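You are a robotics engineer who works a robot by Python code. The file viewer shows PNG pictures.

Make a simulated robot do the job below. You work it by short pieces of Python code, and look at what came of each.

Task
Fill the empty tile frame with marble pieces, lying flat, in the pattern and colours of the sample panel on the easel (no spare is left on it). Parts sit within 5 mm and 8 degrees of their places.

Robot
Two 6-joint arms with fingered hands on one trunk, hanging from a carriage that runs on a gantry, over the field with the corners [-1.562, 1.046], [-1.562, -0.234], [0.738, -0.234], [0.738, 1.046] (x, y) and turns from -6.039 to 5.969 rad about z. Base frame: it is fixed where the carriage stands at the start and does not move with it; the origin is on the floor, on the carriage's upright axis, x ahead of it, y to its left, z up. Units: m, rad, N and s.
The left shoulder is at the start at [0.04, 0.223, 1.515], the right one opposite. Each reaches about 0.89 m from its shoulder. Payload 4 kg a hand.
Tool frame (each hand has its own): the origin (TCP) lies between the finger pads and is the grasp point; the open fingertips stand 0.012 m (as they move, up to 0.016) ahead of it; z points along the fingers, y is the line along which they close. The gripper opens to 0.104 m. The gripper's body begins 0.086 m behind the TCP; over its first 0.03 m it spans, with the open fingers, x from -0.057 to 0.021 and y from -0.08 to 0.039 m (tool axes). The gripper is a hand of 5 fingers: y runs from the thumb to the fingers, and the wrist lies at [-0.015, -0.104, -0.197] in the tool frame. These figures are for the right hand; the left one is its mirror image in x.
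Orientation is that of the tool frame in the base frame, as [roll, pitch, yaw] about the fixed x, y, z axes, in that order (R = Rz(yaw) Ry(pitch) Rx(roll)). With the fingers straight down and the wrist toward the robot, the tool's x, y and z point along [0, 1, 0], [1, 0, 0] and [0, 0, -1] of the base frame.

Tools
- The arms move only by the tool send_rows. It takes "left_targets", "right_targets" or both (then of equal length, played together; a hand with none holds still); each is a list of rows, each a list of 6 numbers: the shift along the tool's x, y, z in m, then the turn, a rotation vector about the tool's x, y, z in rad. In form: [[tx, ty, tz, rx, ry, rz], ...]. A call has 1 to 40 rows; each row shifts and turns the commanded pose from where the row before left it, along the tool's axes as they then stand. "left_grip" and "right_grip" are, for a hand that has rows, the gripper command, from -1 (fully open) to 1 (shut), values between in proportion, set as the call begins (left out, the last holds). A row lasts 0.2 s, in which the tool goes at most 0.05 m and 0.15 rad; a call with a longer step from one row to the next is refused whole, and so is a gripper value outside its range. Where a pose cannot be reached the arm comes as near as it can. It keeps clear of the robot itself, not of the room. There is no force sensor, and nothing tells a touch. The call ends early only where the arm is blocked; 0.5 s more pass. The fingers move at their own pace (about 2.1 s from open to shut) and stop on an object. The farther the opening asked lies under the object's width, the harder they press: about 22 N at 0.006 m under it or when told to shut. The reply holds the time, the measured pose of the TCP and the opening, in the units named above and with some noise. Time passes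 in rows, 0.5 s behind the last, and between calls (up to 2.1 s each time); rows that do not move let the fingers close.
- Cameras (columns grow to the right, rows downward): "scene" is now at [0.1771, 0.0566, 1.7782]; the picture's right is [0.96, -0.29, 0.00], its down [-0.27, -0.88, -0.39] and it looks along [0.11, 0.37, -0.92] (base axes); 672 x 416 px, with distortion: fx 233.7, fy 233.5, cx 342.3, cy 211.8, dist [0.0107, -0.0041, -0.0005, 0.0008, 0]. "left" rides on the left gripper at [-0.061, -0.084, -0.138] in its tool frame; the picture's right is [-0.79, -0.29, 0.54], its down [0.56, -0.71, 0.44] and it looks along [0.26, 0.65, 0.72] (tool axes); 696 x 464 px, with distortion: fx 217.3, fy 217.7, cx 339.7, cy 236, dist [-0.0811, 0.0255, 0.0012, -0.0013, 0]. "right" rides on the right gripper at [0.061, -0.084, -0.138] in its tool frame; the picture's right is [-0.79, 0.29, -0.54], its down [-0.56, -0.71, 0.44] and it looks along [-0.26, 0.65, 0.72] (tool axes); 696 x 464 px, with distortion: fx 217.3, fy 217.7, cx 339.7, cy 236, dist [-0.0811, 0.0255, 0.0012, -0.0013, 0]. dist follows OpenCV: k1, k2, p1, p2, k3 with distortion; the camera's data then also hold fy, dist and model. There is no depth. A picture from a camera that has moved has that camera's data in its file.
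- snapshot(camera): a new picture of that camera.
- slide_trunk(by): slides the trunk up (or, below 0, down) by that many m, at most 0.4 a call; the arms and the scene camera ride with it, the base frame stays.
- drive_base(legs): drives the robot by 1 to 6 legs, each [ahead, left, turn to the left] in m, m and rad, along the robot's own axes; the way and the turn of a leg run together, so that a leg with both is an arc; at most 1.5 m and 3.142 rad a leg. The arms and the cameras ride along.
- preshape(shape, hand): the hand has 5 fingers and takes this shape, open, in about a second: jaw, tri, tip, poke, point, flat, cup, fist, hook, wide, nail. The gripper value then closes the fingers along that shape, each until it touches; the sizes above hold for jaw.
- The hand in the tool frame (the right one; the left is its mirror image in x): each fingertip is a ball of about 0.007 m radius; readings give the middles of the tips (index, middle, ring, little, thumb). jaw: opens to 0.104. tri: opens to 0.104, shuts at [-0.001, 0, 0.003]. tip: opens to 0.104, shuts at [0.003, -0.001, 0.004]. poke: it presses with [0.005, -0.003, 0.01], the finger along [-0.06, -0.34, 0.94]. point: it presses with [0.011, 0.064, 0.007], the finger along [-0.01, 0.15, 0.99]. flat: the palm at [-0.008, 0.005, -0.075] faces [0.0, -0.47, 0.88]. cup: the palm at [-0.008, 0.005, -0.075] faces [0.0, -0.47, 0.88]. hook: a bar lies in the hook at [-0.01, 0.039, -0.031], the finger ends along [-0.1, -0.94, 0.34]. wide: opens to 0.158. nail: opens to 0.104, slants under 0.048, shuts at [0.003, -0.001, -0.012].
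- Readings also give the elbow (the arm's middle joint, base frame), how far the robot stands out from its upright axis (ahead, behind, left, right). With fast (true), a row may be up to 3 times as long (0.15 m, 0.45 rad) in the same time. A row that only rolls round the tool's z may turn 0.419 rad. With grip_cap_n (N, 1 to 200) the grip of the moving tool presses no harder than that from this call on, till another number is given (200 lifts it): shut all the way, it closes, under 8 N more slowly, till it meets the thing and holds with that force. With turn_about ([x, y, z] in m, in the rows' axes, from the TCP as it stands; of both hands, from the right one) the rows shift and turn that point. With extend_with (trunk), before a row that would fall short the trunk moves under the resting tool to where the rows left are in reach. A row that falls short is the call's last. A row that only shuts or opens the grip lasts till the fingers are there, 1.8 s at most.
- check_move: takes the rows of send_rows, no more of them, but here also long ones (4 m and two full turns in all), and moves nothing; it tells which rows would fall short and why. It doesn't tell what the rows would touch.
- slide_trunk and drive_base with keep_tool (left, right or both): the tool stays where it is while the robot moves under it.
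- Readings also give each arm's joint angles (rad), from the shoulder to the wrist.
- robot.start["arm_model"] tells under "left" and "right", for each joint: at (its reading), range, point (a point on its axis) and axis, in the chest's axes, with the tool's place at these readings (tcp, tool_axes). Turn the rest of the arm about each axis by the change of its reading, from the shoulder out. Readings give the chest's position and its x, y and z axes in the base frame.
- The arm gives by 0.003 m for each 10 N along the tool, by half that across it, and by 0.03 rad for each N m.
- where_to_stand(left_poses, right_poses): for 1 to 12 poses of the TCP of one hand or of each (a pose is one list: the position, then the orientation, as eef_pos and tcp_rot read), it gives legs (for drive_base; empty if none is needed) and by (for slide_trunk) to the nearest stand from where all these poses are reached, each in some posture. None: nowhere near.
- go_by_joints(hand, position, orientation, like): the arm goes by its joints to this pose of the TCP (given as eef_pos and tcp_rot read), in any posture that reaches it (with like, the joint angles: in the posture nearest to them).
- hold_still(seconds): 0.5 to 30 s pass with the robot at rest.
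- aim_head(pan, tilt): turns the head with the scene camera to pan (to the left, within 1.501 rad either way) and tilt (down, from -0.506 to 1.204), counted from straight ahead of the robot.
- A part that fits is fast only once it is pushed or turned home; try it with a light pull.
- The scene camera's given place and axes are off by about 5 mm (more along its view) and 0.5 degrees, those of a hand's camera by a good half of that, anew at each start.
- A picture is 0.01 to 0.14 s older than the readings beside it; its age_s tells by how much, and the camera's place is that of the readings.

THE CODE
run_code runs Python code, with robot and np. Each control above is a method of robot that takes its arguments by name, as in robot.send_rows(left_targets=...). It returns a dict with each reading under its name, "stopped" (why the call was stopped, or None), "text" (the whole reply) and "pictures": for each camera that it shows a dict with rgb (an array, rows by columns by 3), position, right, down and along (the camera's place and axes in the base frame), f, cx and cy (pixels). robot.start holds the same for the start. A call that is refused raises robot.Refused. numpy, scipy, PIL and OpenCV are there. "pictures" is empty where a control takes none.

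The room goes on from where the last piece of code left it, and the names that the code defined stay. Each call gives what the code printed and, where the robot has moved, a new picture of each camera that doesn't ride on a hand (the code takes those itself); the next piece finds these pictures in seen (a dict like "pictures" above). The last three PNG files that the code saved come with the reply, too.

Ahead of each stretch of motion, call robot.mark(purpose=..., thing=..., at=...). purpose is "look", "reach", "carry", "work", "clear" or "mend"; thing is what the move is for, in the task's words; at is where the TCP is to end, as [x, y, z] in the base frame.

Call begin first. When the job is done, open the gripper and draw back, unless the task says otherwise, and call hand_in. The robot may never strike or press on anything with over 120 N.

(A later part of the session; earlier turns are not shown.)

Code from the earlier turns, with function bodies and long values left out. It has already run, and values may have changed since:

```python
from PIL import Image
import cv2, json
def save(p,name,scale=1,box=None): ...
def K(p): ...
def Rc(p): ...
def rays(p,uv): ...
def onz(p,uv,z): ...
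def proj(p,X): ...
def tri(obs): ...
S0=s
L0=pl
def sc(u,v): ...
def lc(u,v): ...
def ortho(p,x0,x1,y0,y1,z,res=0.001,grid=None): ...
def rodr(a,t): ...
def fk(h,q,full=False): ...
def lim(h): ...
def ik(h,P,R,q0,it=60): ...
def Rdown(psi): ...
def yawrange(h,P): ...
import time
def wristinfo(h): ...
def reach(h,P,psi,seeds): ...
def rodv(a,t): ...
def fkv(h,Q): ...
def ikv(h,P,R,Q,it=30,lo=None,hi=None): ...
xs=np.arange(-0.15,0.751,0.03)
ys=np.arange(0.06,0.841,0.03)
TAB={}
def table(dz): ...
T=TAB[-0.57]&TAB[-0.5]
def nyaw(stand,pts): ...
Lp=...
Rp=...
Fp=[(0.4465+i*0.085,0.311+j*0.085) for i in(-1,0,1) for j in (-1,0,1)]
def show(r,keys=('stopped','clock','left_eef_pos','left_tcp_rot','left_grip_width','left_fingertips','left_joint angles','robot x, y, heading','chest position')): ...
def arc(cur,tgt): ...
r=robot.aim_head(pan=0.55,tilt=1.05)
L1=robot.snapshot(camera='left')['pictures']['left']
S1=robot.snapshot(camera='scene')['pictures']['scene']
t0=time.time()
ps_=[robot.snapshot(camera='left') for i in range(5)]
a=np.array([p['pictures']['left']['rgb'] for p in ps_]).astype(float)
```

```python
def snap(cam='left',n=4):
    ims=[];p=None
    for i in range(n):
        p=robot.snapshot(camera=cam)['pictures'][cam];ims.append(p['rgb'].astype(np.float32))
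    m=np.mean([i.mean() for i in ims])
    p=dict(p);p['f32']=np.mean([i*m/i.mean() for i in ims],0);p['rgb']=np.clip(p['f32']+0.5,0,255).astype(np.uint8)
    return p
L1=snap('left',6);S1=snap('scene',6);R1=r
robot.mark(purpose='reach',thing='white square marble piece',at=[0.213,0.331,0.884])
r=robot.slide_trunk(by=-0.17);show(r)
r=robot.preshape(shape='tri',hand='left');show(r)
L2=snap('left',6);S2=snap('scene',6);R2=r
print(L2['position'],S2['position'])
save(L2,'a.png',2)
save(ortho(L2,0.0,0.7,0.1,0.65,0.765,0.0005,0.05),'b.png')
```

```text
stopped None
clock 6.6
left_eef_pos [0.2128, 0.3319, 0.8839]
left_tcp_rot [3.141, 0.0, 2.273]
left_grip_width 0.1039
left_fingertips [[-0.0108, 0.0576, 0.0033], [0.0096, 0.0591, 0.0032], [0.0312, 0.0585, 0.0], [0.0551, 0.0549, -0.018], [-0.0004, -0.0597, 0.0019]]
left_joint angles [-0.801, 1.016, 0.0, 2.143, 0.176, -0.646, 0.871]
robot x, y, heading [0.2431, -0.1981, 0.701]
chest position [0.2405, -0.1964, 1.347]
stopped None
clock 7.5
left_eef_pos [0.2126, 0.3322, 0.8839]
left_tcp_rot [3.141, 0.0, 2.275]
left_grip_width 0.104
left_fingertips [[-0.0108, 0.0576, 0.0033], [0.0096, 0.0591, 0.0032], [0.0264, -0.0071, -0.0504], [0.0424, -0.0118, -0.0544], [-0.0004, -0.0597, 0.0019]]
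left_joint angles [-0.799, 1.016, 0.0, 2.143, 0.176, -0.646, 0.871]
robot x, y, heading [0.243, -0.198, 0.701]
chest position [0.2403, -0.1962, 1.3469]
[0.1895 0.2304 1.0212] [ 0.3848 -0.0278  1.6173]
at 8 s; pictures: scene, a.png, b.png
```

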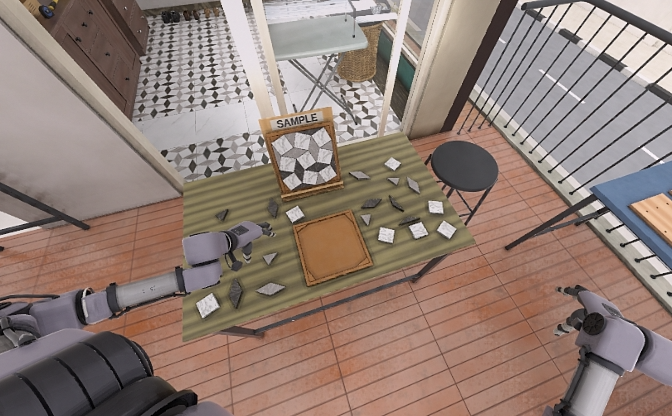

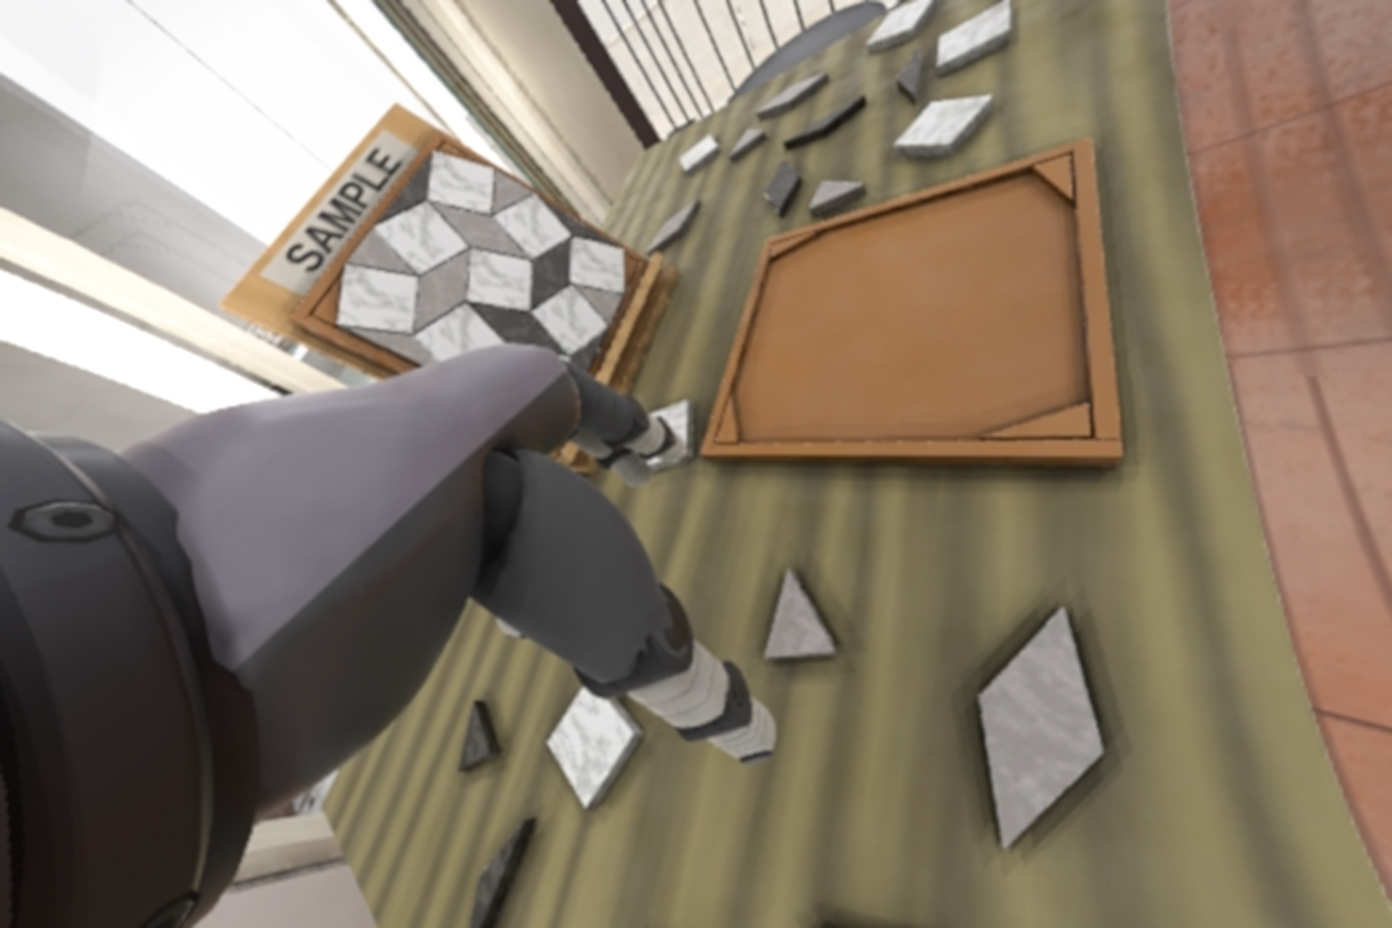

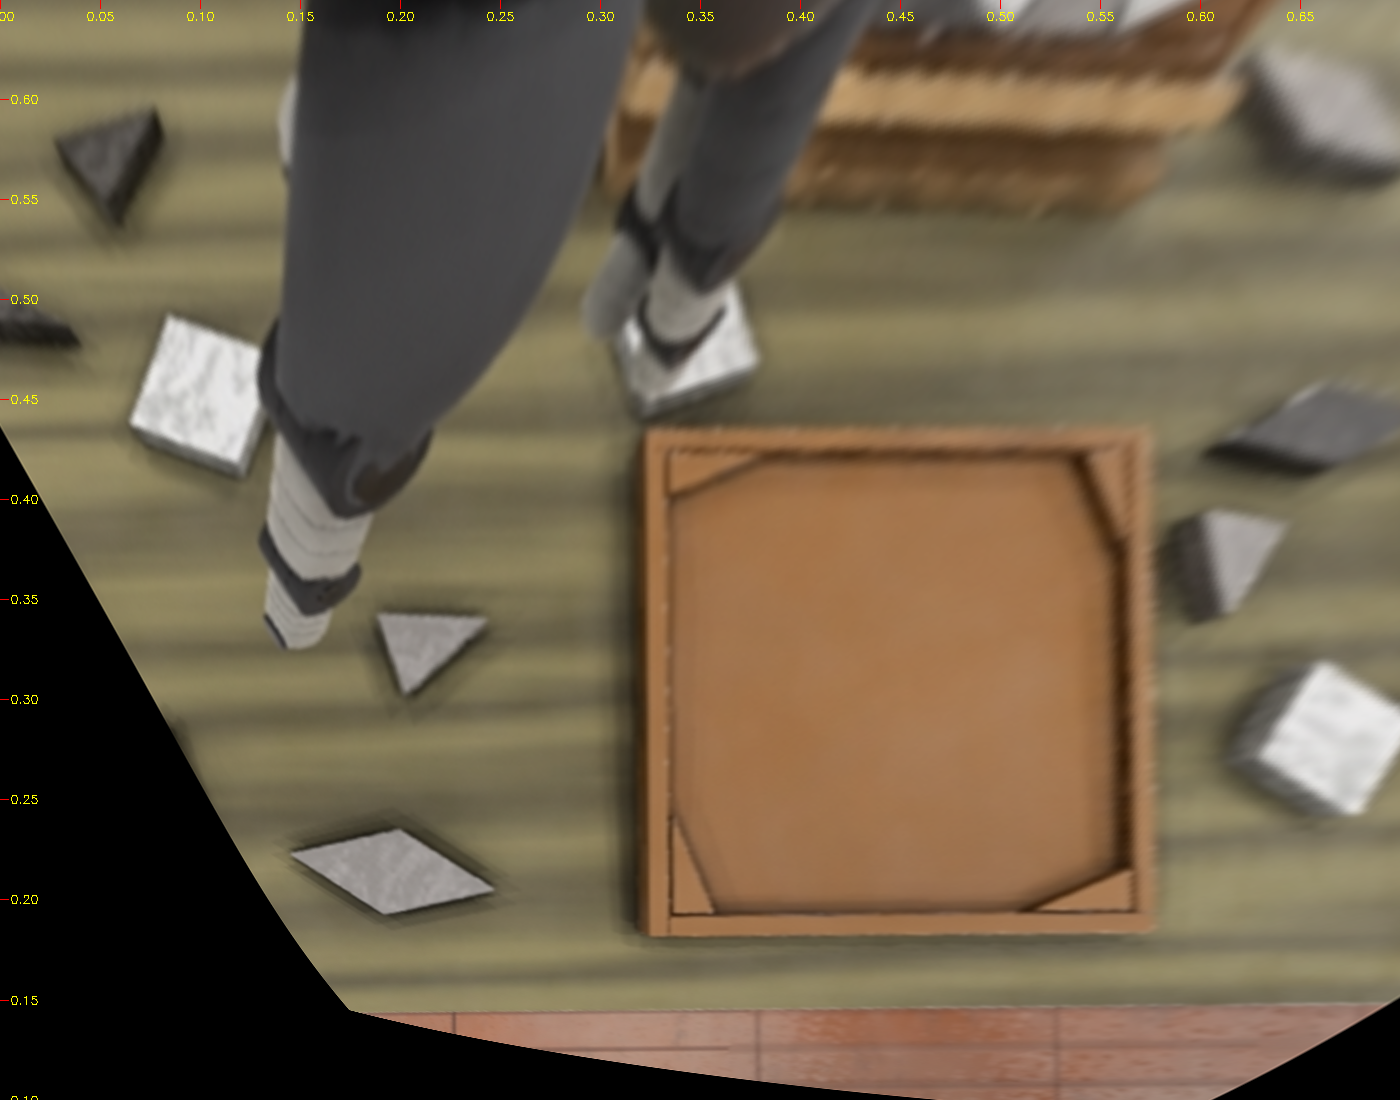

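```python
def zoom(p,box,name,scale=6):
    im=p['rgb'][box[1]:box[3],box[0]:box[2]]
    im=cv2.resize(im,None,fx=scale,fy=scale,interpolation=cv2.INTER_CUBIC)
    Image.fromarray(im).save(name)
zoom(L2,(130,50,340,230),'a.png',6)
zoom(L2,(340,40,580,250),'b.png',5)
zoom(L2,(250,270,570,440),'c.png',4)
```

```text
at 8 s; pictures: a.png, b.png, c.png
```

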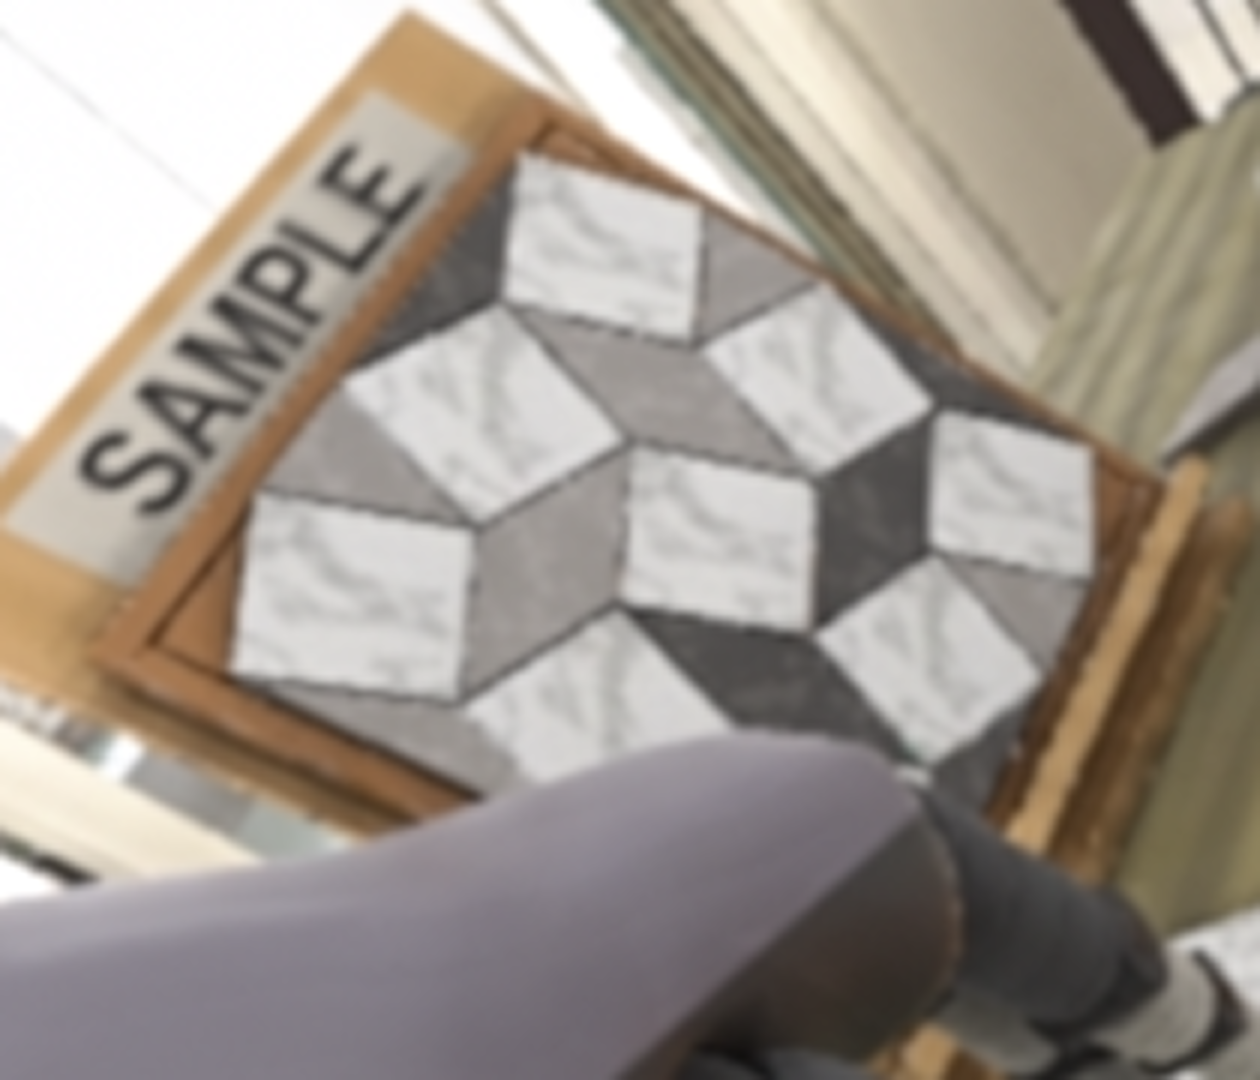

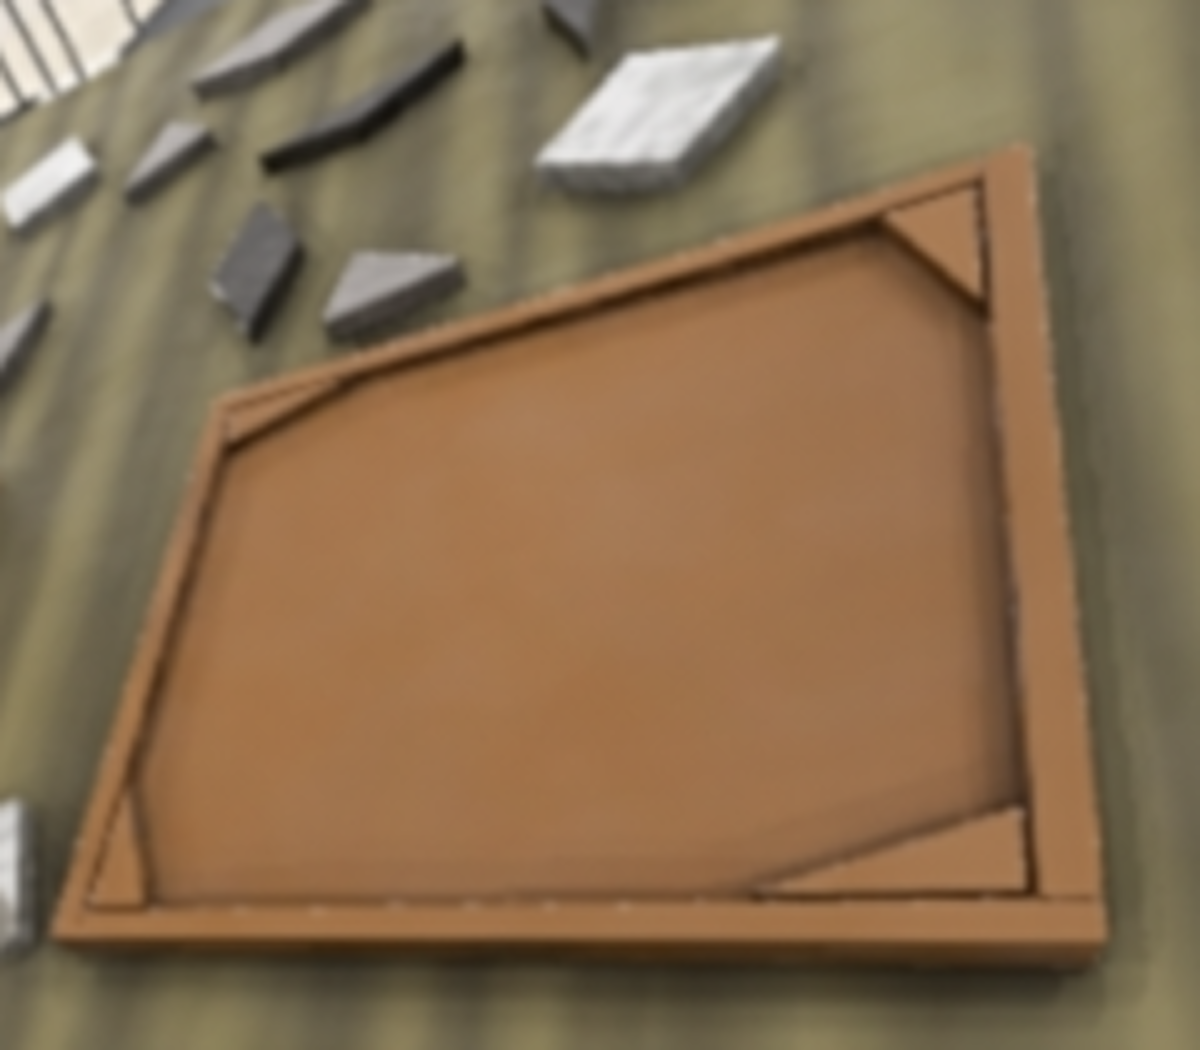

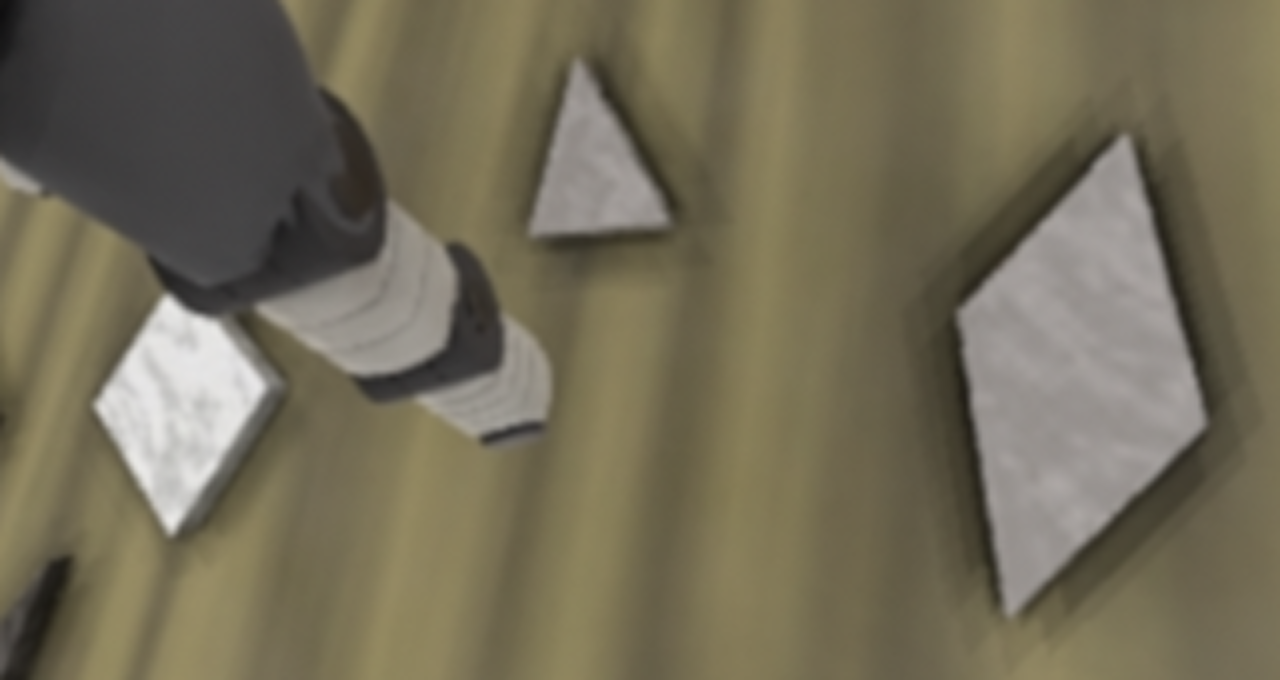

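```python
src=r'''
import numpy as np, cv2
from scipy.spatial.transform import Rotation as Rot
from scipy.optimize import least_squares
from scipy.ndimage import map_coordinates
c8,s8=np.cos(np.pi/8),np.sin(np.pi/8)
def inset(V,d):
    n=len(V);out=[]
    E=np.roll(V,-1,0)-V;N=np.c_[E[:,1],-E[:,0]]/np.linalg.norm(E,axis=1)[:,None]
    for i in range(n):
        A=np.array([N[i-1],N[i]]);out.append(V[i]-np.linalg.solve(A,[d,d]))
    return np.array(out)
def nominal(kind,S):
    if kind=='sq': V=np.array([[1,-1],[1,1],[-1,1],[-1,-1]])*0.5
    if kind=='rh': V=np.array([[c8,0],[0,s8],[-c8,0],[0,-s8]])      # long axis along x
    if kind=='ac': V=np.array([[2*c8/3,0],[-c8/3,s8],[-c8/3,-s8]])  # apex along +x
    if kind=='ob': V=np.array([[2*s8/3,0],[-s8/3,c8],[-s8/3,-c8]])  # apex along +x
    return V*S
_sc={}
def shape(kind,S,g):
    k=(kind,S,g)
    if k not in _sc:
        if len(_sc)>2000:_sc.clear()
        _sc[k]=inset(nominal(kind,S),g/2)
    return _sc[k]
def R2(a): return np.array([[np.cos(a),-np.sin(a)],[np.sin(a),np.cos(a)]])
def place2(V,x,y,a): return V@R2(a).T+[x,y]
def Rc0(p):
    R=np.array([p['right'],p['down'],p['along']],float)
    u,_,vt=np.linalg.svd(R); return u@vt
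class Cam:
    def __init__(s,p,mount=None,dv=None):
        if 'R0' not in p: p['R0']=Rc0(p)
        s.p=p;R=p['R0'];o=np.array(p['position'],float)
        if mount is not None:
            o=o+R.T@mount[:3];R=Rot.from_rotvec(mount[3:6]).as_matrix().T@R
        if dv is not None:
            o=o+dv[:3];R=R@Rot.from_rotvec(dv[3:6]).as_matrix().T
        s.R=R;s.o=o
    def d(s):
        q=dict(s.p);q['position']=s.o;q['right'],q['down'],q['along']=s.R;q.pop('R0',None);return q
    def proj(s,X):
        p=s.p;c=(np.asarray(X,float).reshape(-1,3)-s.o)@s.R.T
        z=np.maximum(c[:,2],1e-3);x=c[:,0]/z;y=c[:,1]/z
        k1,k2,p1,p2,k3=p['dist'];r2=x*x+y*y;f=1+k1*r2+k2*r2*r2
        return np.c_[p['f']*(x*f+2*p1*x*y+p2*(r2+2*x*x))+p['cx'],p['fy']*(y*f+p1*(r2+2*y*y)+2*p2*x*y)+p['cy']]
def prism(V,z0,z1):
    return np.r_[np.c_[V,np.full(len(V),z1)],np.c_[V,np.full(len(V),z0)]]
def feats(p):
    if 'feat' not in p:
        f=p.get('f32',p['rgb'].astype(np.float32))
        p['feat']=np.stack([f.mean(2),(f[...,0]+f[...,1])/2-f[...,2],f[...,0]-f[...,1]],0).astype(np.float32)
    return p['feat']
def prism_edges(cam,P,minw=2.5,thin=1.0):
    # list of (i,j,type,inward point): type 's' silhouette top, 'i' top/side, 'b' bottom
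    n=len(P)//2;out=[];cen=P[:n].mean(0);up=P[0]-P[n];up=up/np.linalg.norm(up)
    for i in range(n):
        j=(i+1)%n;e=P[j]-P[i];N=np.cross(e,up);N/=np.linalg.norm(N);m=(P[i]+P[j])/2
        if (cam.o-m)@N<=0: out.append((i,j,'s'));continue
        uv=cam.proj([m,m+e*0.01,(P[n+i]+P[n+j])/2]);t=uv[1]-uv[0];t/=np.linalg.norm(t)+1e-12
        w=abs(t[0]*(uv[2]-uv[0])[1]-t[1]*(uv[2]-uv[0])[0])
        if w>=minw: out.append((i,j,'i'));out.append((n+i,n+j,'b'))
        elif w<thin: out.append((i,j,'s'))
        else: out.append((i,j,'t'))
    return out
def find_edge(cam,A,B,wts,rad,sign=0,step=2.0,margin=3.0,mask=None,minstr=4.0,occ=None):
    # along A->B the object lies to the left seen from above; normal points outward
    p=cam.p;F=feats(p);H,W=F.shape[1:]
    if min((A-cam.o)@cam.R[2],(B-cam.o)@cam.R[2])<0.02: return None
    ab=cam.proj([A,B]);L=np.linalg.norm(ab[1]-ab[0])
    if L<2*margin+1 or L>1500: return None
    n=min(int((L-2*margin)/step)+1,60);t=np.linspace(margin/L,1-margin/L,n) if n>1 else np.array([.5])
    X=A+t[:,None]*(B-A);uv=cam.proj(X);T=cam.proj(X+(B-A)*1e-3)-uv;T/=np.linalg.norm(T,axis=1)[:,None]
    N=np.c_[-T[:,1],T[:,0]]
    ok=(uv[:,0]>rad+3)&(uv[:,0]<W-rad-4)&(uv[:,1]>rad+3)&(uv[:,1]<H-rad-4)
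    c=(X-cam.o)@cam.R.T;ok&=(c[:,0]**2+c[:,1]**2)/c[:,2]**2<5
    if mask is not None:
        ui=np.clip(np.round(uv).astype(int),0,[W-1,H-1]);ok&=mask[ui[:,1],ui[:,0]]==0
    if occ is not None: ok&=~occ(X,uv)
    if not ok.any(): return None
    t,uv,T,N=t[ok],uv[ok],T[ok],N[ok]
    ss=np.arange(-rad-1,rad+1.01,0.25)
    prof=0
    for k in (-1,0,1):
        Q=uv[:,None]+T[:,None]*k*0.8+N[:,None]*ss[None,:,None]
        prof=prof+np.stack([cv2.remap(F[ch],Q[...,0].astype(np.float32),Q[...,1].astype(np.float32),cv2.INTER_CUBIC) for ch in range(3)],-1)/3
    g=(prof[:,6:]-prof[:,:-6])/1.5;sg=ss[3:-3]
    gw=g*np.array(wts)
    m=np.linalg.norm(gw,axis=2) if sign==0 else gw.sum(2)*sign
    k=np.argmax(m*np.exp(-0.5*(sg/(1.5*rad))**2),1)
    for _ in range(3):
        k=np.clip(k,1,len(sg)-2);r=np.arange(len(k));k=k+(m[r,k+1]>m[r,k]).astype(int)-((m[r,k-1]>m[r,k])&(m[r,k+1]<=m[r,k])).astype(int)
    good=(k>0)&(k<len(sg)-1);k=np.clip(k,1,len(sg)-2)
    a,b,c_=m[r,k-1],m[r,k],m[r,k+1];den=a-2*b+c_
    good&=(den<0)&(b>minstr)&(b>=a)&(b>=c_)
    off=sg[k]+0.25*0.5*(a-c_)/np.where(den<0,den,-1)
    if not good.any(): return None
    return dict(t=t[good],uv=(uv+N*off[:,None])[good],N=N[good],s=b[good],off=off[good])
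def edge_rule(col,typ):
    # weights on (luma, yellow, red) and sign of the outward gradient
    if typ=='s': return {'w':((1,0,0),-1),'g':((0.6,-0.6,0),-1),'d':((0,1,0.3),1)}[col]
    if typ=='i': return ((1,0,0),-1)
    if typ=='b': return ((0,1,0.3),1)
    return None
'''
open('vis.py','w').write(src);exec(src)
D=np.radians
M=dict(zt=0.753,th=0.0105,S=0.0585,g=0.0015,fx=0.45,fy=0.309,fa=0.0,hi=0.1155,ho=0.1265,zr=0.764,zf=0.759)
tiles={
'A':['sq','w',0.343,0.488,D(18)],'B':['sq','w',0.101,0.456,D(-20)],'C':['sq','w',0.001,0.347,D(7)],'D':['sq','w',-0.018,0.234,D(20)],
'E':['sq','w',0.668,0.281,D(-32)],'F':['sq','w',0.799,0.263,D(2)],'G':['sq','w',0.908,0.23,D(32)],'H':['sq','w',0.921,0.338,D(-20)],'I':['sq','w',0.846,0.615,D(28)],
'rg1':['rh','g',0.196,0.215,D(-10)],'rg2':['rh','g',0.671,0.603,D(-39)],'rg3':['rh','g',0.882,0.471,D(97)],
'rd1':['rh','d',0.077,0.244,D(88)],'rd2':['rh','d',0.261,0.549,D(88)],'rd3':['rh','d',0.667,0.441,D(6)],
'ag1':['ac','g',0.212,0.329,D(21)],'ag2':['ac','g',0.62,0.376,D(-110)],'ag3':['ac','g',0.812,0.523,D(140)],'ad1':['ac','d',0.054,0.579,D(35)],
'od1':['ob','d',-0.012,0.503,D(84)],'od2':['ob','d',0.762,0.408,D(196)],'od3':['ob','d',0.784,0.316,D(92)],'og1':['ob','g',-0.071,0.343,D(163)]}
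def tileP(t,M,z0=None):
    z0=M['zt'] if z0 is None else z0
    return prism(place2(shape(t[0],M['S'],M['g']),*t[2:5]),z0,z0+M['th'])
def draw_ortho(p,x0,x1,y0,y1,z,res,polys,name,grid=0.05):
    im=ortho(p,x0,x1,y0,y1,z,res,grid)
    for V in polys:
        q=np.c_[(V[:,0]-x0)/res-0.5,(y1-V[:,1])/res-0.5]
        cv2.polylines(im,[np.round(q*16).astype(np.int32)],True,(255,0,0),1,cv2.LINE_AA,4)
    Image.fromarray(im).save(name)
pol=[tileP(t,M)[:len(tileP(t,M))//2] for t in tiles.values()]
draw_ortho(S2,-0.12,1.0,0.12,0.7,0.7635,0.0008,pol,'a.png')
draw_ortho(L1,-0.12,1.0,0.12,0.7,0.7635,0.0008,pol,'b.png')
draw_ortho(S0,-0.12,1.0,0.12,0.7,0.7635,0.0008,pol,'c.png')
```

```text
at 8 s; pictures: a.png, b.png, c.png
```

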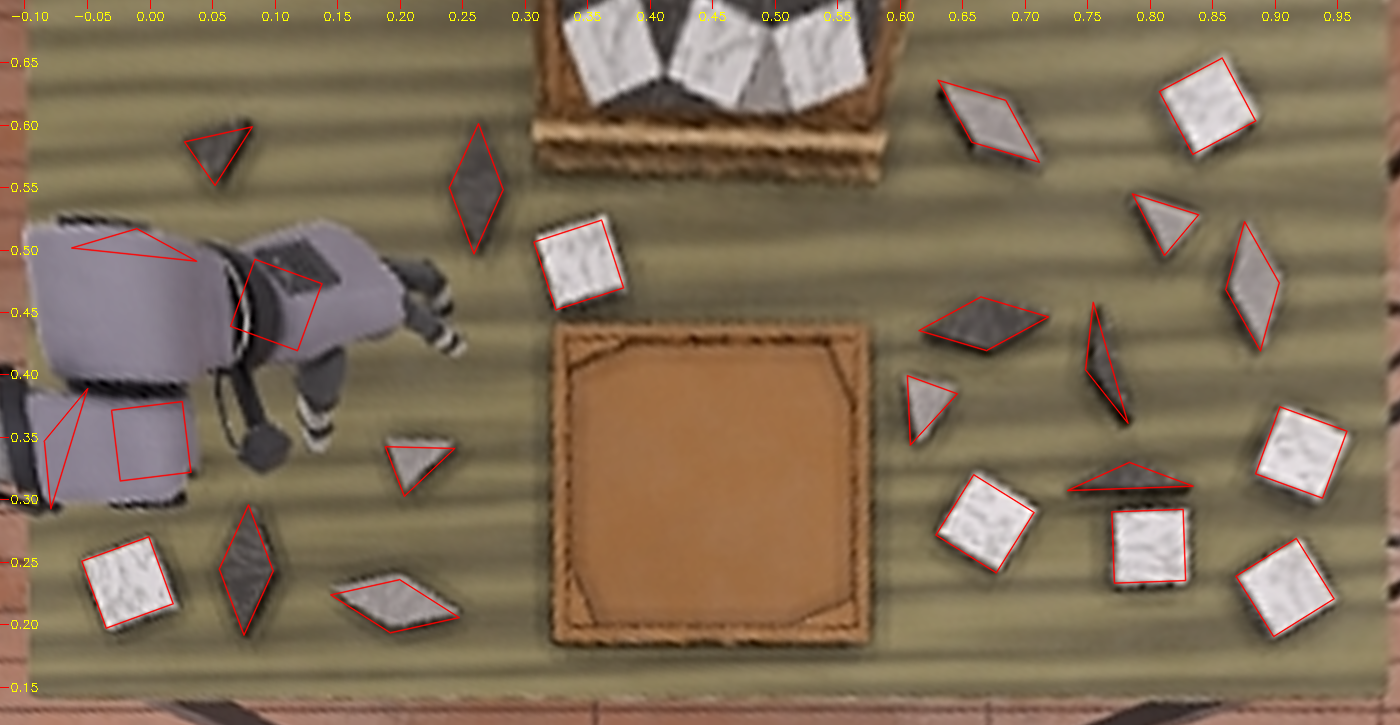

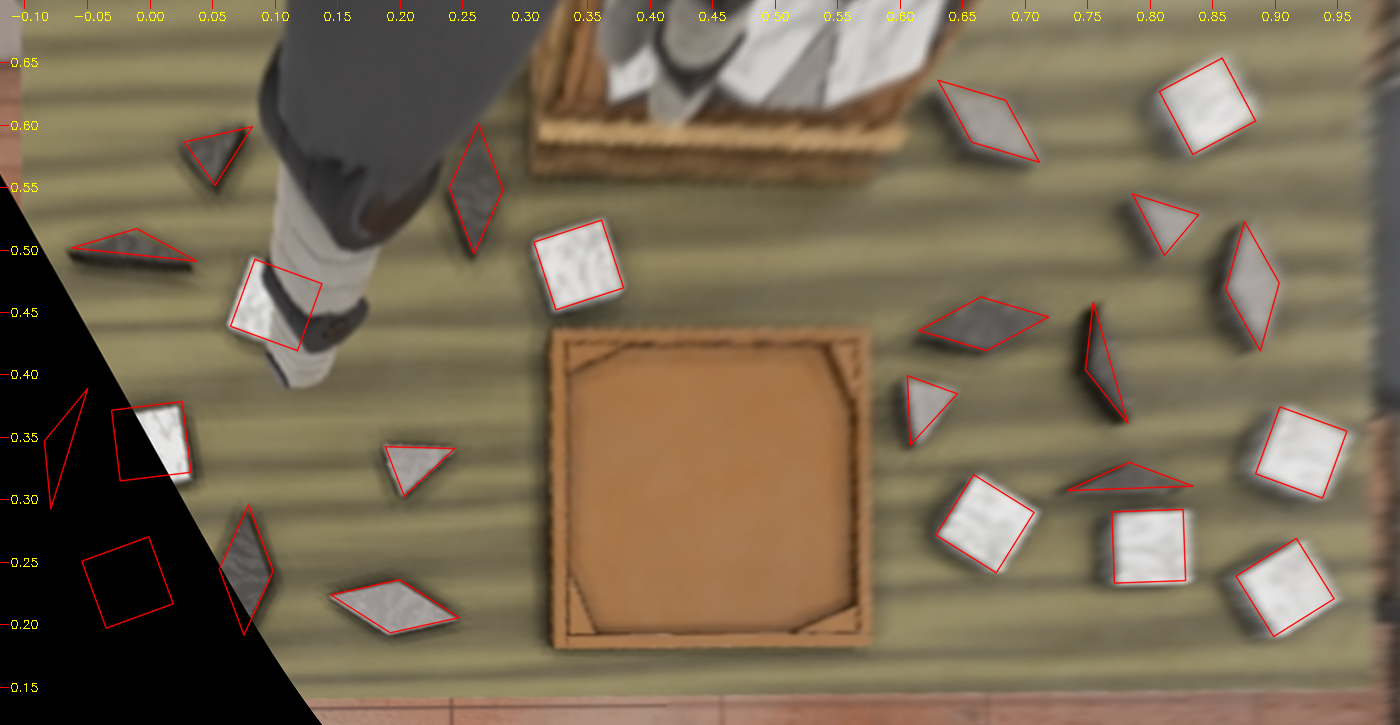

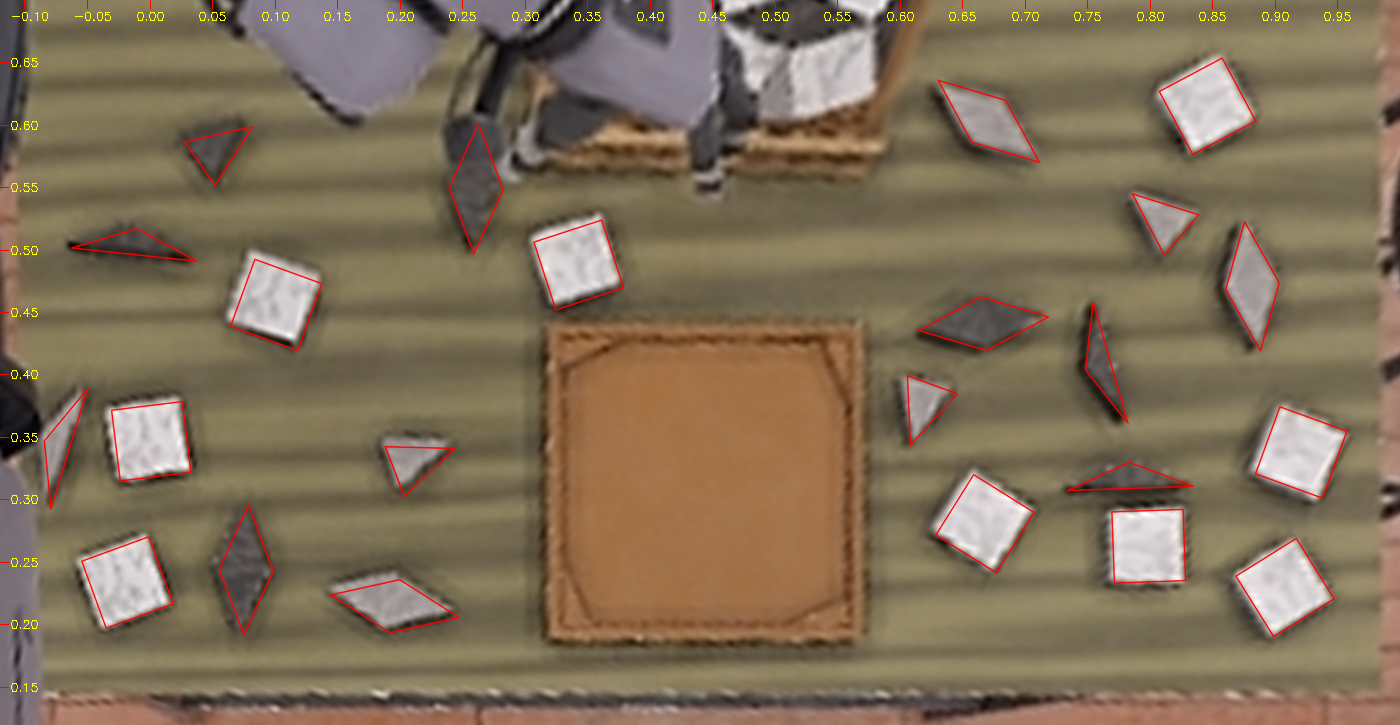

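```python
src2=r'''
def hand_mask(p,tips,pad=0):
    H,W=p['rgb'].shape[:2];m=np.zeros((H,W),np.uint8)
    cv2.fillPoly(m,[np.array([(0,205),(65,218),(110,198),(175,186),(235,168),(275,168),(294,184),(296,215),(270,250),(240,305),(200,360),(135,412),(125,440),(105,464),(0,464)],np.int32)],255)
    cam=Cam(dict(p,position=LC['o'],right=LC['R'][0],down=LC['R'][1],along=LC['R'][2],R0=LC['R']))
    tips=np.array(tips)
    def chain(pts,rs):
        for (a,ra),(b,rb) in zip(zip(pts[:-1],rs[:-1]),zip(pts[1:],rs[1:])):
            for t in np.linspace(0,1,14):
                X=np.array(a)+(np.array(b)-np.array(a))*t;r=ra+(rb-ra)*t
                uv=cam.proj(X)[0];d=(X-cam.o)@cam.R[2]
                cv2.circle(m,(int(round(uv[0])),int(round(uv[1]))),int(round(r*p['f']/d+pad)),255,-1)
    th=tips[4];b=np.array([-0.002,-0.035,-0.085])
    mid=np.array([-0.001,0.62*th[1]-0.023,-0.045+0.4*th[2]])
    chain([b,mid,th+[0,0.12*(mid[1]-th[1])-0.001,-0.012],th],[0.019,0.0155,0.0105,0.0095])
    for i in range(2):
        t=tips[i]
        if t[2]<-0.03: continue
        b=np.array([-0.012+0.021*i,0.03,-0.075]);mid=np.array([0.5*(b[0]+t[0]),0.5*t[1]+0.03,-0.032+0.5*t[2]])
        chain([b,mid,t],[0.013,0.012,0.0095])
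    return m
LC=dict(o=np.array([-0.061,-0.084,-0.138]))
def frame_geom(M):
    h,ho=M['hi'],M['ho'];sqr=np.array([[1,-1],[1,1],[-1,1],[-1,-1.]])
    O=prism(place2(sqr*ho,M['fx'],M['fy'],M['fa']),M['zt'],M['zr'])
    # inner octagon
    k=M['ck'];oc=[]
    for q in range(4):
        oc+=list(np.array([[h,h-k*c8],[h-k*s8,h]])@R2(q*np.pi/2).T)
    I=prism(place2(np.array(oc),M['fx'],M['fy'],M['fa']),M['zf'],M['zr'])
    return np.r_[O,I]   # 0-3 outer top,4-7 outer bottom, 8-15 inner top, 16-23 inner bottom
def sidew(cam,A,B,A2,B2):
    m=(A+B)/2;uv=cam.proj([m,m+(B-A)*0.01,(A2+B2)/2]);t=uv[1]-uv[0];t/=np.linalg.norm(t)+1e-12
    return abs(t[0]*(uv[2]-uv[0])[1]-t[1]*(uv[2]-uv[0])[0])
def frame_obs(cam,P,rad,mask=None,occ=None,inner=True):
    obs=[]
    def add(i,j,w,sg,wt=1.0,ms=3.0):
        e=find_edge(cam,P[i],P[j],w,rad,sg,step=4,margin=5,mask=mask,occ=occ,minstr=ms)
        if e is not None: e.update(i=i,j=j,w=wt,b=0);obs.append(e)
    for i,j,typ in prism_edges(cam,P[:8]):
        if typ=='s': add(i,j,(0,0,1),-1)
        if typ=='i': add(i,j,(1,0,0),-1)
        if typ=='b': add(i,j,(0,0,1),-1,0.5,2.0)
    if inner:
        for a in range(8):
            i,j=8+a,8+(a+1)%8;e=P[j]-P[i];N=np.array([e[1],-e[0],0])
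            if (cam.o-P[i])@N<0:
                if sidew(cam,P[i],P[j],P[i+8],P[j+8])>2.2:
                    add(i,j,(1,0,0),1,0.7);add(i+8,j+8,(1,0,0),-1,0.7)
            else: add(i,j,(1,0,0),1,0.7,4.0)
    return obs
def tile_obs(cam,P,col,rad,mask=None,occ=None,ms=4.0):
    obs=[]
    for i,j,typ in prism_edges(cam,P):
        if typ=='t':
            if col=='d': continue
            w,sg=(1,0,0),-1;wt=0.4
        else: w,sg=edge_rule(col,typ);wt=0.6 if typ=='b' else 1.0
        e=find_edge(cam,P[i],P[j],w,rad,sg,mask=mask,occ=occ,minstr=ms if typ!='b' and col!='d' else 2.5)
        if e is not None: e.update(i=i,j=j,w=wt,typ=typ,b=1 if (typ!='b' and col!='d') else 0);obs.append(e)
    return obs
def pack(obs):
    if not obs: return None
    return dict(i=np.concatenate([np.full(len(e['t']),e['i']) for e in obs]),j=np.concatenate([np.full(len(e['t']),e['j']) for e in obs]),
      t=np.concatenate([e['t'] for e in obs]),uv=np.concatenate([e['uv'] for e in obs]),N=np.concatenate([e['N'] for e in obs]),
      w=np.concatenate([np.full(len(e['t']),e['w']/np.sqrt(max(1,len(e['t'])/10))) for e in obs]),b=np.concatenate([np.full(len(e['t']),e['b']) for e in obs]))
def resid(cam,P,o,bias=0):
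    X=P[o['i']]+o['t'][:,None]*(P[o['j']]-P[o['i']])
    return ((cam.proj(X)-o['uv'])*o['N']).sum(1)+bias*o['b']
def solve(X,blocks,priors,free,iters=4,sig=0.3,cauchy=0.4):
    # X: dict name->value ; blocks: (names, fn(X)->res, weights) ; priors name->(mean,sd)
    idx={n:k for k,n in enumerate(free)};n=len(free)
    for it in range(iters):
        Hs=np.zeros((n,n));gr=np.zeros(n);allr=[]
        for names,fn,w in blocks:
            r=fn(X);allr.append(r);nm=[a for a in names if a in idx]
            if not nm: continue
            J=np.zeros((len(r),len(nm)))
            for k,a in enumerate(nm):
                v=X[a];X[a]=v+1e-5;J[:,k]=(fn(X)-r)/1e-5;X[a]=v
            ww=(w/sig)**2/(1+(r/cauchy)**2);ii=[idx[a] for a in nm]
            Hs[np.ix_(ii,ii)]+=J.T@(J*ww[:,None]);gr[ii]+=J.T@(r*ww)
        for a in free:
            mu,sd=priors.get(a,(X[a],0.05));k=idx[a];Hs[k,k]+=1/sd**2;gr[k]+=(X[a]-mu)/sd**2
        d=-np.linalg.solve(Hs,gr)
        for a in free: X[a]+=d[idx[a]]
    C=np.linalg.inv(Hs)
    return {a:np.sqrt(C[idx[a],idx[a]]) for a in free},np.concatenate(allr)
def overlay(cam,polys,obs,name,box=None,scale=3,mask=None):
    im=cam.p['rgb'].copy();H,W=im.shape[:2];box=box or (0,0,W,H);box=[max(0,int(box[0])),max(0,int(box[1])),min(W,int(box[2])),min(H,int(box[3]))]
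    im=cv2.resize(im[box[1]:box[3],box[0]:box[2]],None,fx=scale,fy=scale,interpolation=cv2.INTER_CUBIC)
    f=lambda uv:np.round(((uv-box[:2]+0.5)*scale-0.5)*16).astype(np.int32)
    if mask is not None:
        for c in cv2.findContours(mask,cv2.RETR_LIST,cv2.CHAIN_APPROX_NONE)[0]: cv2.polylines(im,[f(c[:,0].astype(float))],True,(0,0,255),1,cv2.LINE_AA,4)
    for V in polys:
        col=(255,0,0)
        if isinstance(V,tuple): V,col=V
        Q=np.concatenate([V[i]+np.linspace(0,1,8)[:,None]*(V[(i+1)%len(V)]-V[i]) for i in range(len(V))])
        c=(Q-cam.o)@cam.R.T
        if c[:,2].min()<0.02 or ((c[:,0]**2+c[:,1]**2)/c[:,2]**2).max()>8: continue
        cv2.polylines(im,[f(cam.proj(Q))],True,col,1,cv2.LINE_AA,4)
    for o in obs:
        if o is None: continue
        for q in f(o['uv']): cv2.circle(im,tuple(int(a) for a in q),20,(0,255,0),-1,cv2.LINE_AA,4)
    from PIL import Image
    if name: Image.fromarray(im).save(name)
    return im
'''
open('vis2.py','w').write(src2);exec(src2)
def Reul(e): return Rot.from_euler('xyz',e).as_matrix()
for p,rd in ((L0,robot.start),(L1,R1),(L2,R2)):
    Rt=Reul(rd['left_tcp_rot']);print(Rc0(p)@Rt,Rt.T@(p['position']-np.array(rd['left_eef_pos'])))
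    p['rd']={k:v for k,v in rd.items() if k!='pictures'}
LC['R']=Rot.from_matrix([Rc0(p)@Reul(p['rd']['left_tcp_rot']) for p in (L0,L1,L2)]).mean().as_matrix()
for p in (L0,L1,L2): p['mask']=hand_mask(p,p['rd']['left_fingertips'],1)
M['ck']=0.0585
FP=frame_geom(M)
overlay(Cam(L2),pol+[FP[:4],FP[8:16],FP[16:]],[],'a.png',None,2,L2['mask']);
```

```text
[[-0.78798057 -0.29013982  0.54305203]
 [ 0.55987439 -0.70463879  0.4359184 ]
 [ 0.25617823  0.64753615  0.71768353]] [-0.0614387  -0.08273011 -0.13810494]
[[-0.78786798 -0.28994283  0.54332054]
 [ 0.55942955 -0.70582868  0.43456238]
 [ 0.25749297  0.64632734  0.7183024 ]] [-0.06162345 -0.08415281 -0.1362499 ]
Traceback (most recent call last):
  File "code14", line 113, in <module>
    Rt=Reul(rd['left_tcp_rot']);print(Rc0(p)@Rt,Rt.T@(p['position']-np.array(rd['left_eef_pos'])))
            ~~^^^^^^^^^^^^^^^^
TypeError: 'function' object is not subscriptable
at 8 s; pictures: none, as the robot has not moved
```

```python
L2['rd']={k:v for k,v in r.items() if k!='pictures'}
for p in (L2,):
    Rt=Reul(p['rd']['left_tcp_rot']);print(Rc0(p)@Rt,Rt.T@(p['position']-np.array(p['rd']['left_eef_pos'])))
LC['R']=Rot.from_matrix([Rc0(p)@Reul(p['rd']['left_tcp_rot']) for p in (L0,L1,L2)]).mean().as_matrix()
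for p in (L0,L1,L2): p['mask']=hand_mask(p,p['rd']['left_fingertips'],1)
M['ck']=0.0585
FP=frame_geom(M)
overlay(Cam(L2),pol+[FP[:4],FP[8:16],FP[16:]],[],'a.png',None,2,L2['mask']);
```

```text
[[-0.78945054 -0.28989187  0.54104579]
 [ 0.55815787 -0.70578971  0.43625758]
 [ 0.25539703  0.64639275  0.7189915 ]] [-0.062629   -0.08343184 -0.13734947]
at 8 s; pictures: a.png
```

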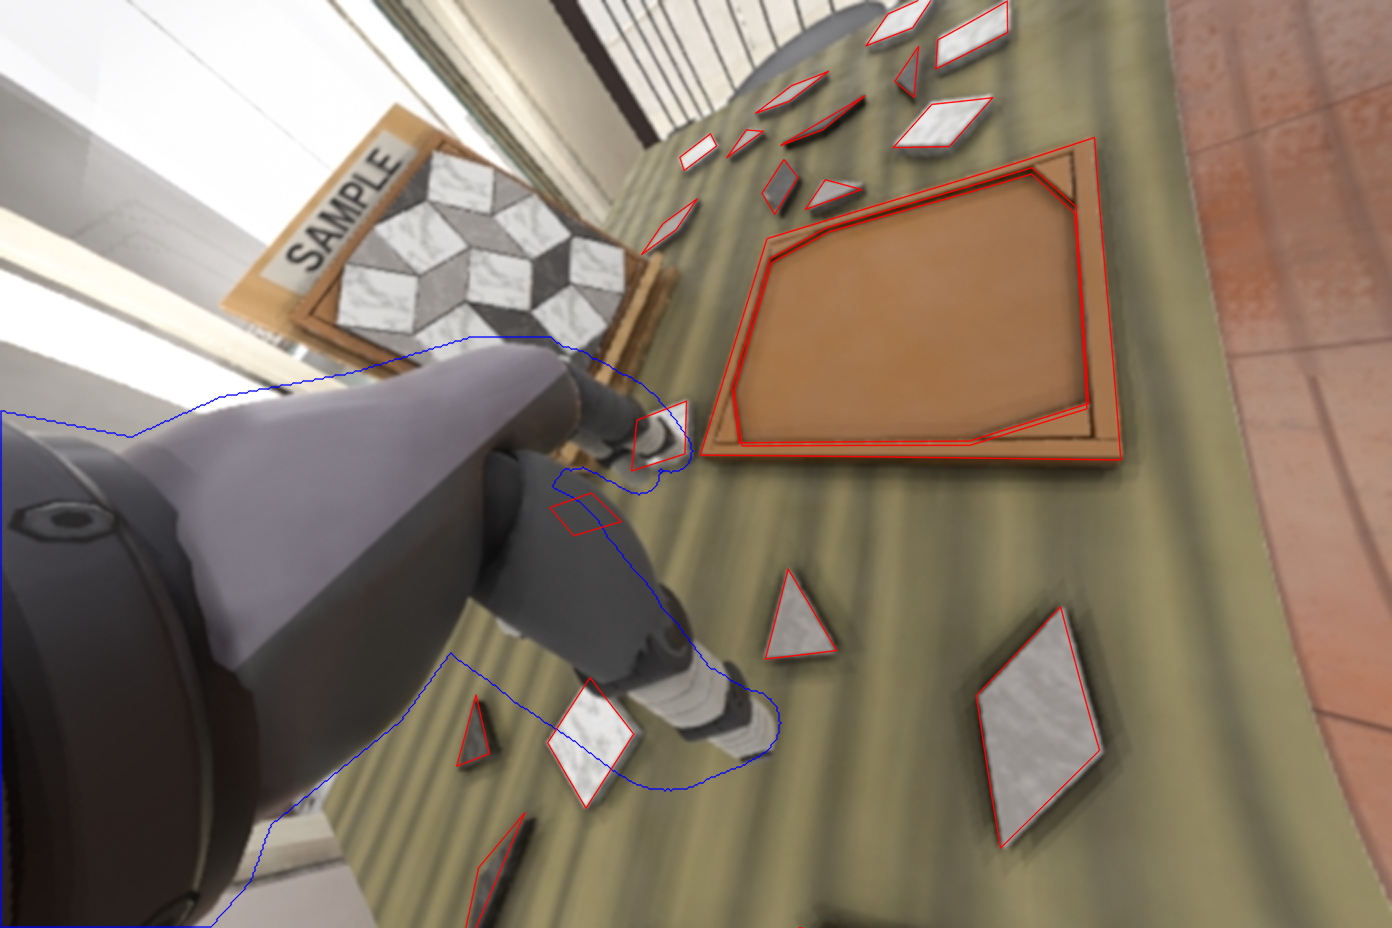

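```python
src3=r'''
def hand_mask(p,tips,pad=0):
    H,W=p['rgb'].shape[:2];m=np.zeros((H,W),np.uint8)
    cv2.fillPoly(m,[np.array([(0,205),(65,218),(110,198),(175,186),(235,168),(275,168),(294,184),(296,215),(270,250),(240,305),(200,360),(135,412),(125,440),(105,464),(0,464)],np.int32)],255)
    cam=Cam(dict(p,position=LC['o'],R0=LC['R']))
    tips=np.array(tips)
    def chain(pts,rs):
        for (a,ra),(b,rb) in zip(zip(pts[:-1],rs[:-1]),zip(pts[1:],rs[1:])):
            for t in np.linspace(0,1,14):
                X=np.array(a)+(np.array(b)-np.array(a))*t;r=ra+(rb-ra)*t
                uv=cam.proj(X)[0];d=(X-cam.o)@cam.R[2]
                cv2.circle(m,(int(round(uv[0])),int(round(uv[1]))),int(round(r*p['f']/d+pad)),255,-1)
    th=tips[4];b=np.array([0.0,-0.022,-0.082])
    chain([b,b+(th-b)*0.45+[0,-0.002,0],b+(th-b)*0.8+[0,-0.003,0],th],[0.019,0.0165,0.0125,0.009])
    for i in range(2):
        t=tips[i]
        if t[2]<-0.03: continue
        b=np.array([-0.012+0.021*i,0.03,-0.075]);mid=np.array([0.5*(b[0]+t[0]),0.5*t[1]+0.026,-0.032+0.5*t[2]])
        chain([b,mid,t],[0.013,0.012,0.0095])
    return m
MK=['zt','th','S','g','fx','fy','fa','hi','ho','zr','zf','ck']
def getcam(X,v):
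    p=VIEWS[v];c=v[0]
    return Cam(p,np.array([X[c+'m%d'%k] for k in range(6)]),np.array([X[v+'d%d'%k] for k in range(6)]))
def camnames(v): return [v[0]+'m%d'%k for k in range(6)]+[v+'d%d'%k for k in range(6)]
def addview(v,p,skip=()):
    VIEWS[v]=p;p['skip']=set(skip)
    for k in range(6): X[v+'d%d'%k]=0.;PRI[v+'d%d'%k]=(0,(0.0003 if k<3 else 0.0005)*(1 if v[0]=='L' else 3))
    p['inst']=dict(CUR)
def instP(X,n):
    kind,col,base=INST[n];z0=X[base]
    return prism(place2(shape(kind,X['S'],X['g']),X[n+'x'],X[n+'y'],X[n+'a']),z0,z0+X['th'])
def observe(v,rad,maxd=1.3):
    p=VIEWS[v];cam=getcam(X,v);O={}
    for nm,n in p['inst'].items():
        if nm in p['skip'] or n is None: continue
        P=instP(X,n)
        if np.linalg.norm(P.mean(0)-cam.o)>maxd: continue
        o=pack(tile_obs(cam,P,INST[n][1],rad,p.get('mask')))
        if o is not None and len(o['t'])>=4: O[n]=o
    if 'frame' not in p['skip']:
        o=pack(frame_obs(cam,frame_geom(X),rad,p.get('mask'),inner=v[0]=='L'))
        if o is not None: O['frame']=o
    p['obs']=O
def blocks_of(v):
    B=[];cn=camnames(v)
    for n,o in VIEWS[v]['obs'].items():
        if n=='frame': B.append((cn+['zt','fx','fy','fa','hi','ho','zr','zf','ck'],(lambda X,o=o:resid(getcam(X,v),frame_geom(X),o)),o['w']))
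        else: B.append((cn+[INST[n][2],'th','S','g',n+'x',n+'y',n+'a',v[0]+'bias'],(lambda X,o=o,n=n:resid(getcam(X,v),instP(X,n),o,X[v[0]+'bias'])),o['w']))
    return B
def viewplot(v,name,box=None,scale=2,extra=()):
    p=VIEWS[v];cam=getcam(X,v);FP=frame_geom(X)
    pol=[instP(X,n) for n in p['inst'].values() if n];pol=[P[:len(P)//2] for P in pol]
    return overlay(cam,pol+[FP[:4],FP[8:16]]+list(extra),list(p.get('obs',{}).values()),name,box,scale,p.get('mask'))
'''
open('vis3.py','w').write(src3);exec(src3)
X=dict(M);PRI={};VIEWS={};INST={};CUR={}
for c,sp,sr in (('L',0.002,0.004),('S',0.005,0.008)):
    for k in range(6): X[c+'m%d'%k]=0.;PRI[c+'m%d'%k]=(0,sp if k<3 else sr)
    X[c+'bias']=0.;PRI[c+'bias']=(0,0.2)
for n,t in tiles.items():
    INST[n]=(t[0],t[1],'zt');CUR[n]=n;X[n+'x'],X[n+'y'],X[n+'a']=t[2:5];PRI[n+'a']=(t[4],0.3)
for p in (L0,L1,L2): p['mask']=hand_mask(p,p['rd']['left_fingertips'],1)
addview('L0',L0);addview('L1',L1);addview('L2',L2)
addview('S0',S0,['rd2']);addview('S1',S1,['B','og1','od1','ad1','C']);addview('S2',S2,['B','C','og1','od1'])
t0=time.time()
for rad in (3,2,1.5):
    for v in VIEWS: observe(v,rad)
    B=sum([blocks_of(v) for v in VIEWS],[])
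    sd,res=solve(X,B,PRI,list(X),iters=2)
    print(rad,len(res),np.median(np.abs(res)),time.time()-t0)
for k in MK+['Lm%d'%k for k in range(6)]+['Sm%d'%k for k in range(6)]+['Lbias','Sbias']: print(k,'%.5f +- %.5f'%(X[k],sd[k]))
for v in VIEWS: print(v,np.round([X[v+'d%d'%k]*1000 for k in range(6)],2))
viewplot('L2','a.png');viewplot('L2','b.png',(340,40,580,250),5);
```

```text
3 3485 0.1915405287385331 1.8845534324645996
2 3578 0.13418681780058314 3.317561149597168
1.5 3553 0.12590202996305516 4.655773162841797
zt 0.74734 +- 0.00209
th 0.01263 +- 0.00011
S 0.05941 +- 0.00025
g 0.00137 +- 0.00015
fx 0.45205 +- 0.00071
fy 0.31331 +- 0.00066
fa 0.00595 +- 0.00310
hi 0.11775 +- 0.00029
ho 0.12801 +- 0.00027
zr 0.76180 +- 0.00208
zf 0.75480 +- 0.00210
ck 0.06016 +- 0.00061
Lm0 -0.00175 +- 0.00121
Lm1 0.00154 +- 0.00106
Lm2 0.00279 +- 0.00141
Lm3 0.00345 +- 0.00168
Lm4 -0.00095 +- 0.00143
Lm5 -0.00094 +- 0.00221
Sm0 0.00015 +- 0.00165
Sm1 -0.00342 +- 0.00183
Sm2 -0.00899 +- 0.00211
Sm3 -0.00244 +- 0.00172
Sm4 0.00272 +- 0.00198
Sm5 -0.00707 +- 0.00284
Lbias 0.19136 +- 0.01922
Sbias 0.03145 +- 0.01879
L0 [ 0.1  -0.01 -0.45 -0.26  0.52  0.67]
L1 [ 0.35  0.24  0.3  -0.44 -0.92 -0.2 ]
L2 [-0.46 -0.24  0.1   1.    0.64 -0.48]
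S0 [ 0.2  -0.4   0.47 -0.78 -0.46  0.21]
S1 [ 0.03  0.28 -0.19  0.42  0.25  0.05]
S2 [-0.22  0.14  0.07  0.24  0.04 -0.01]
at 8 s; pictures: a.png, b.png
```

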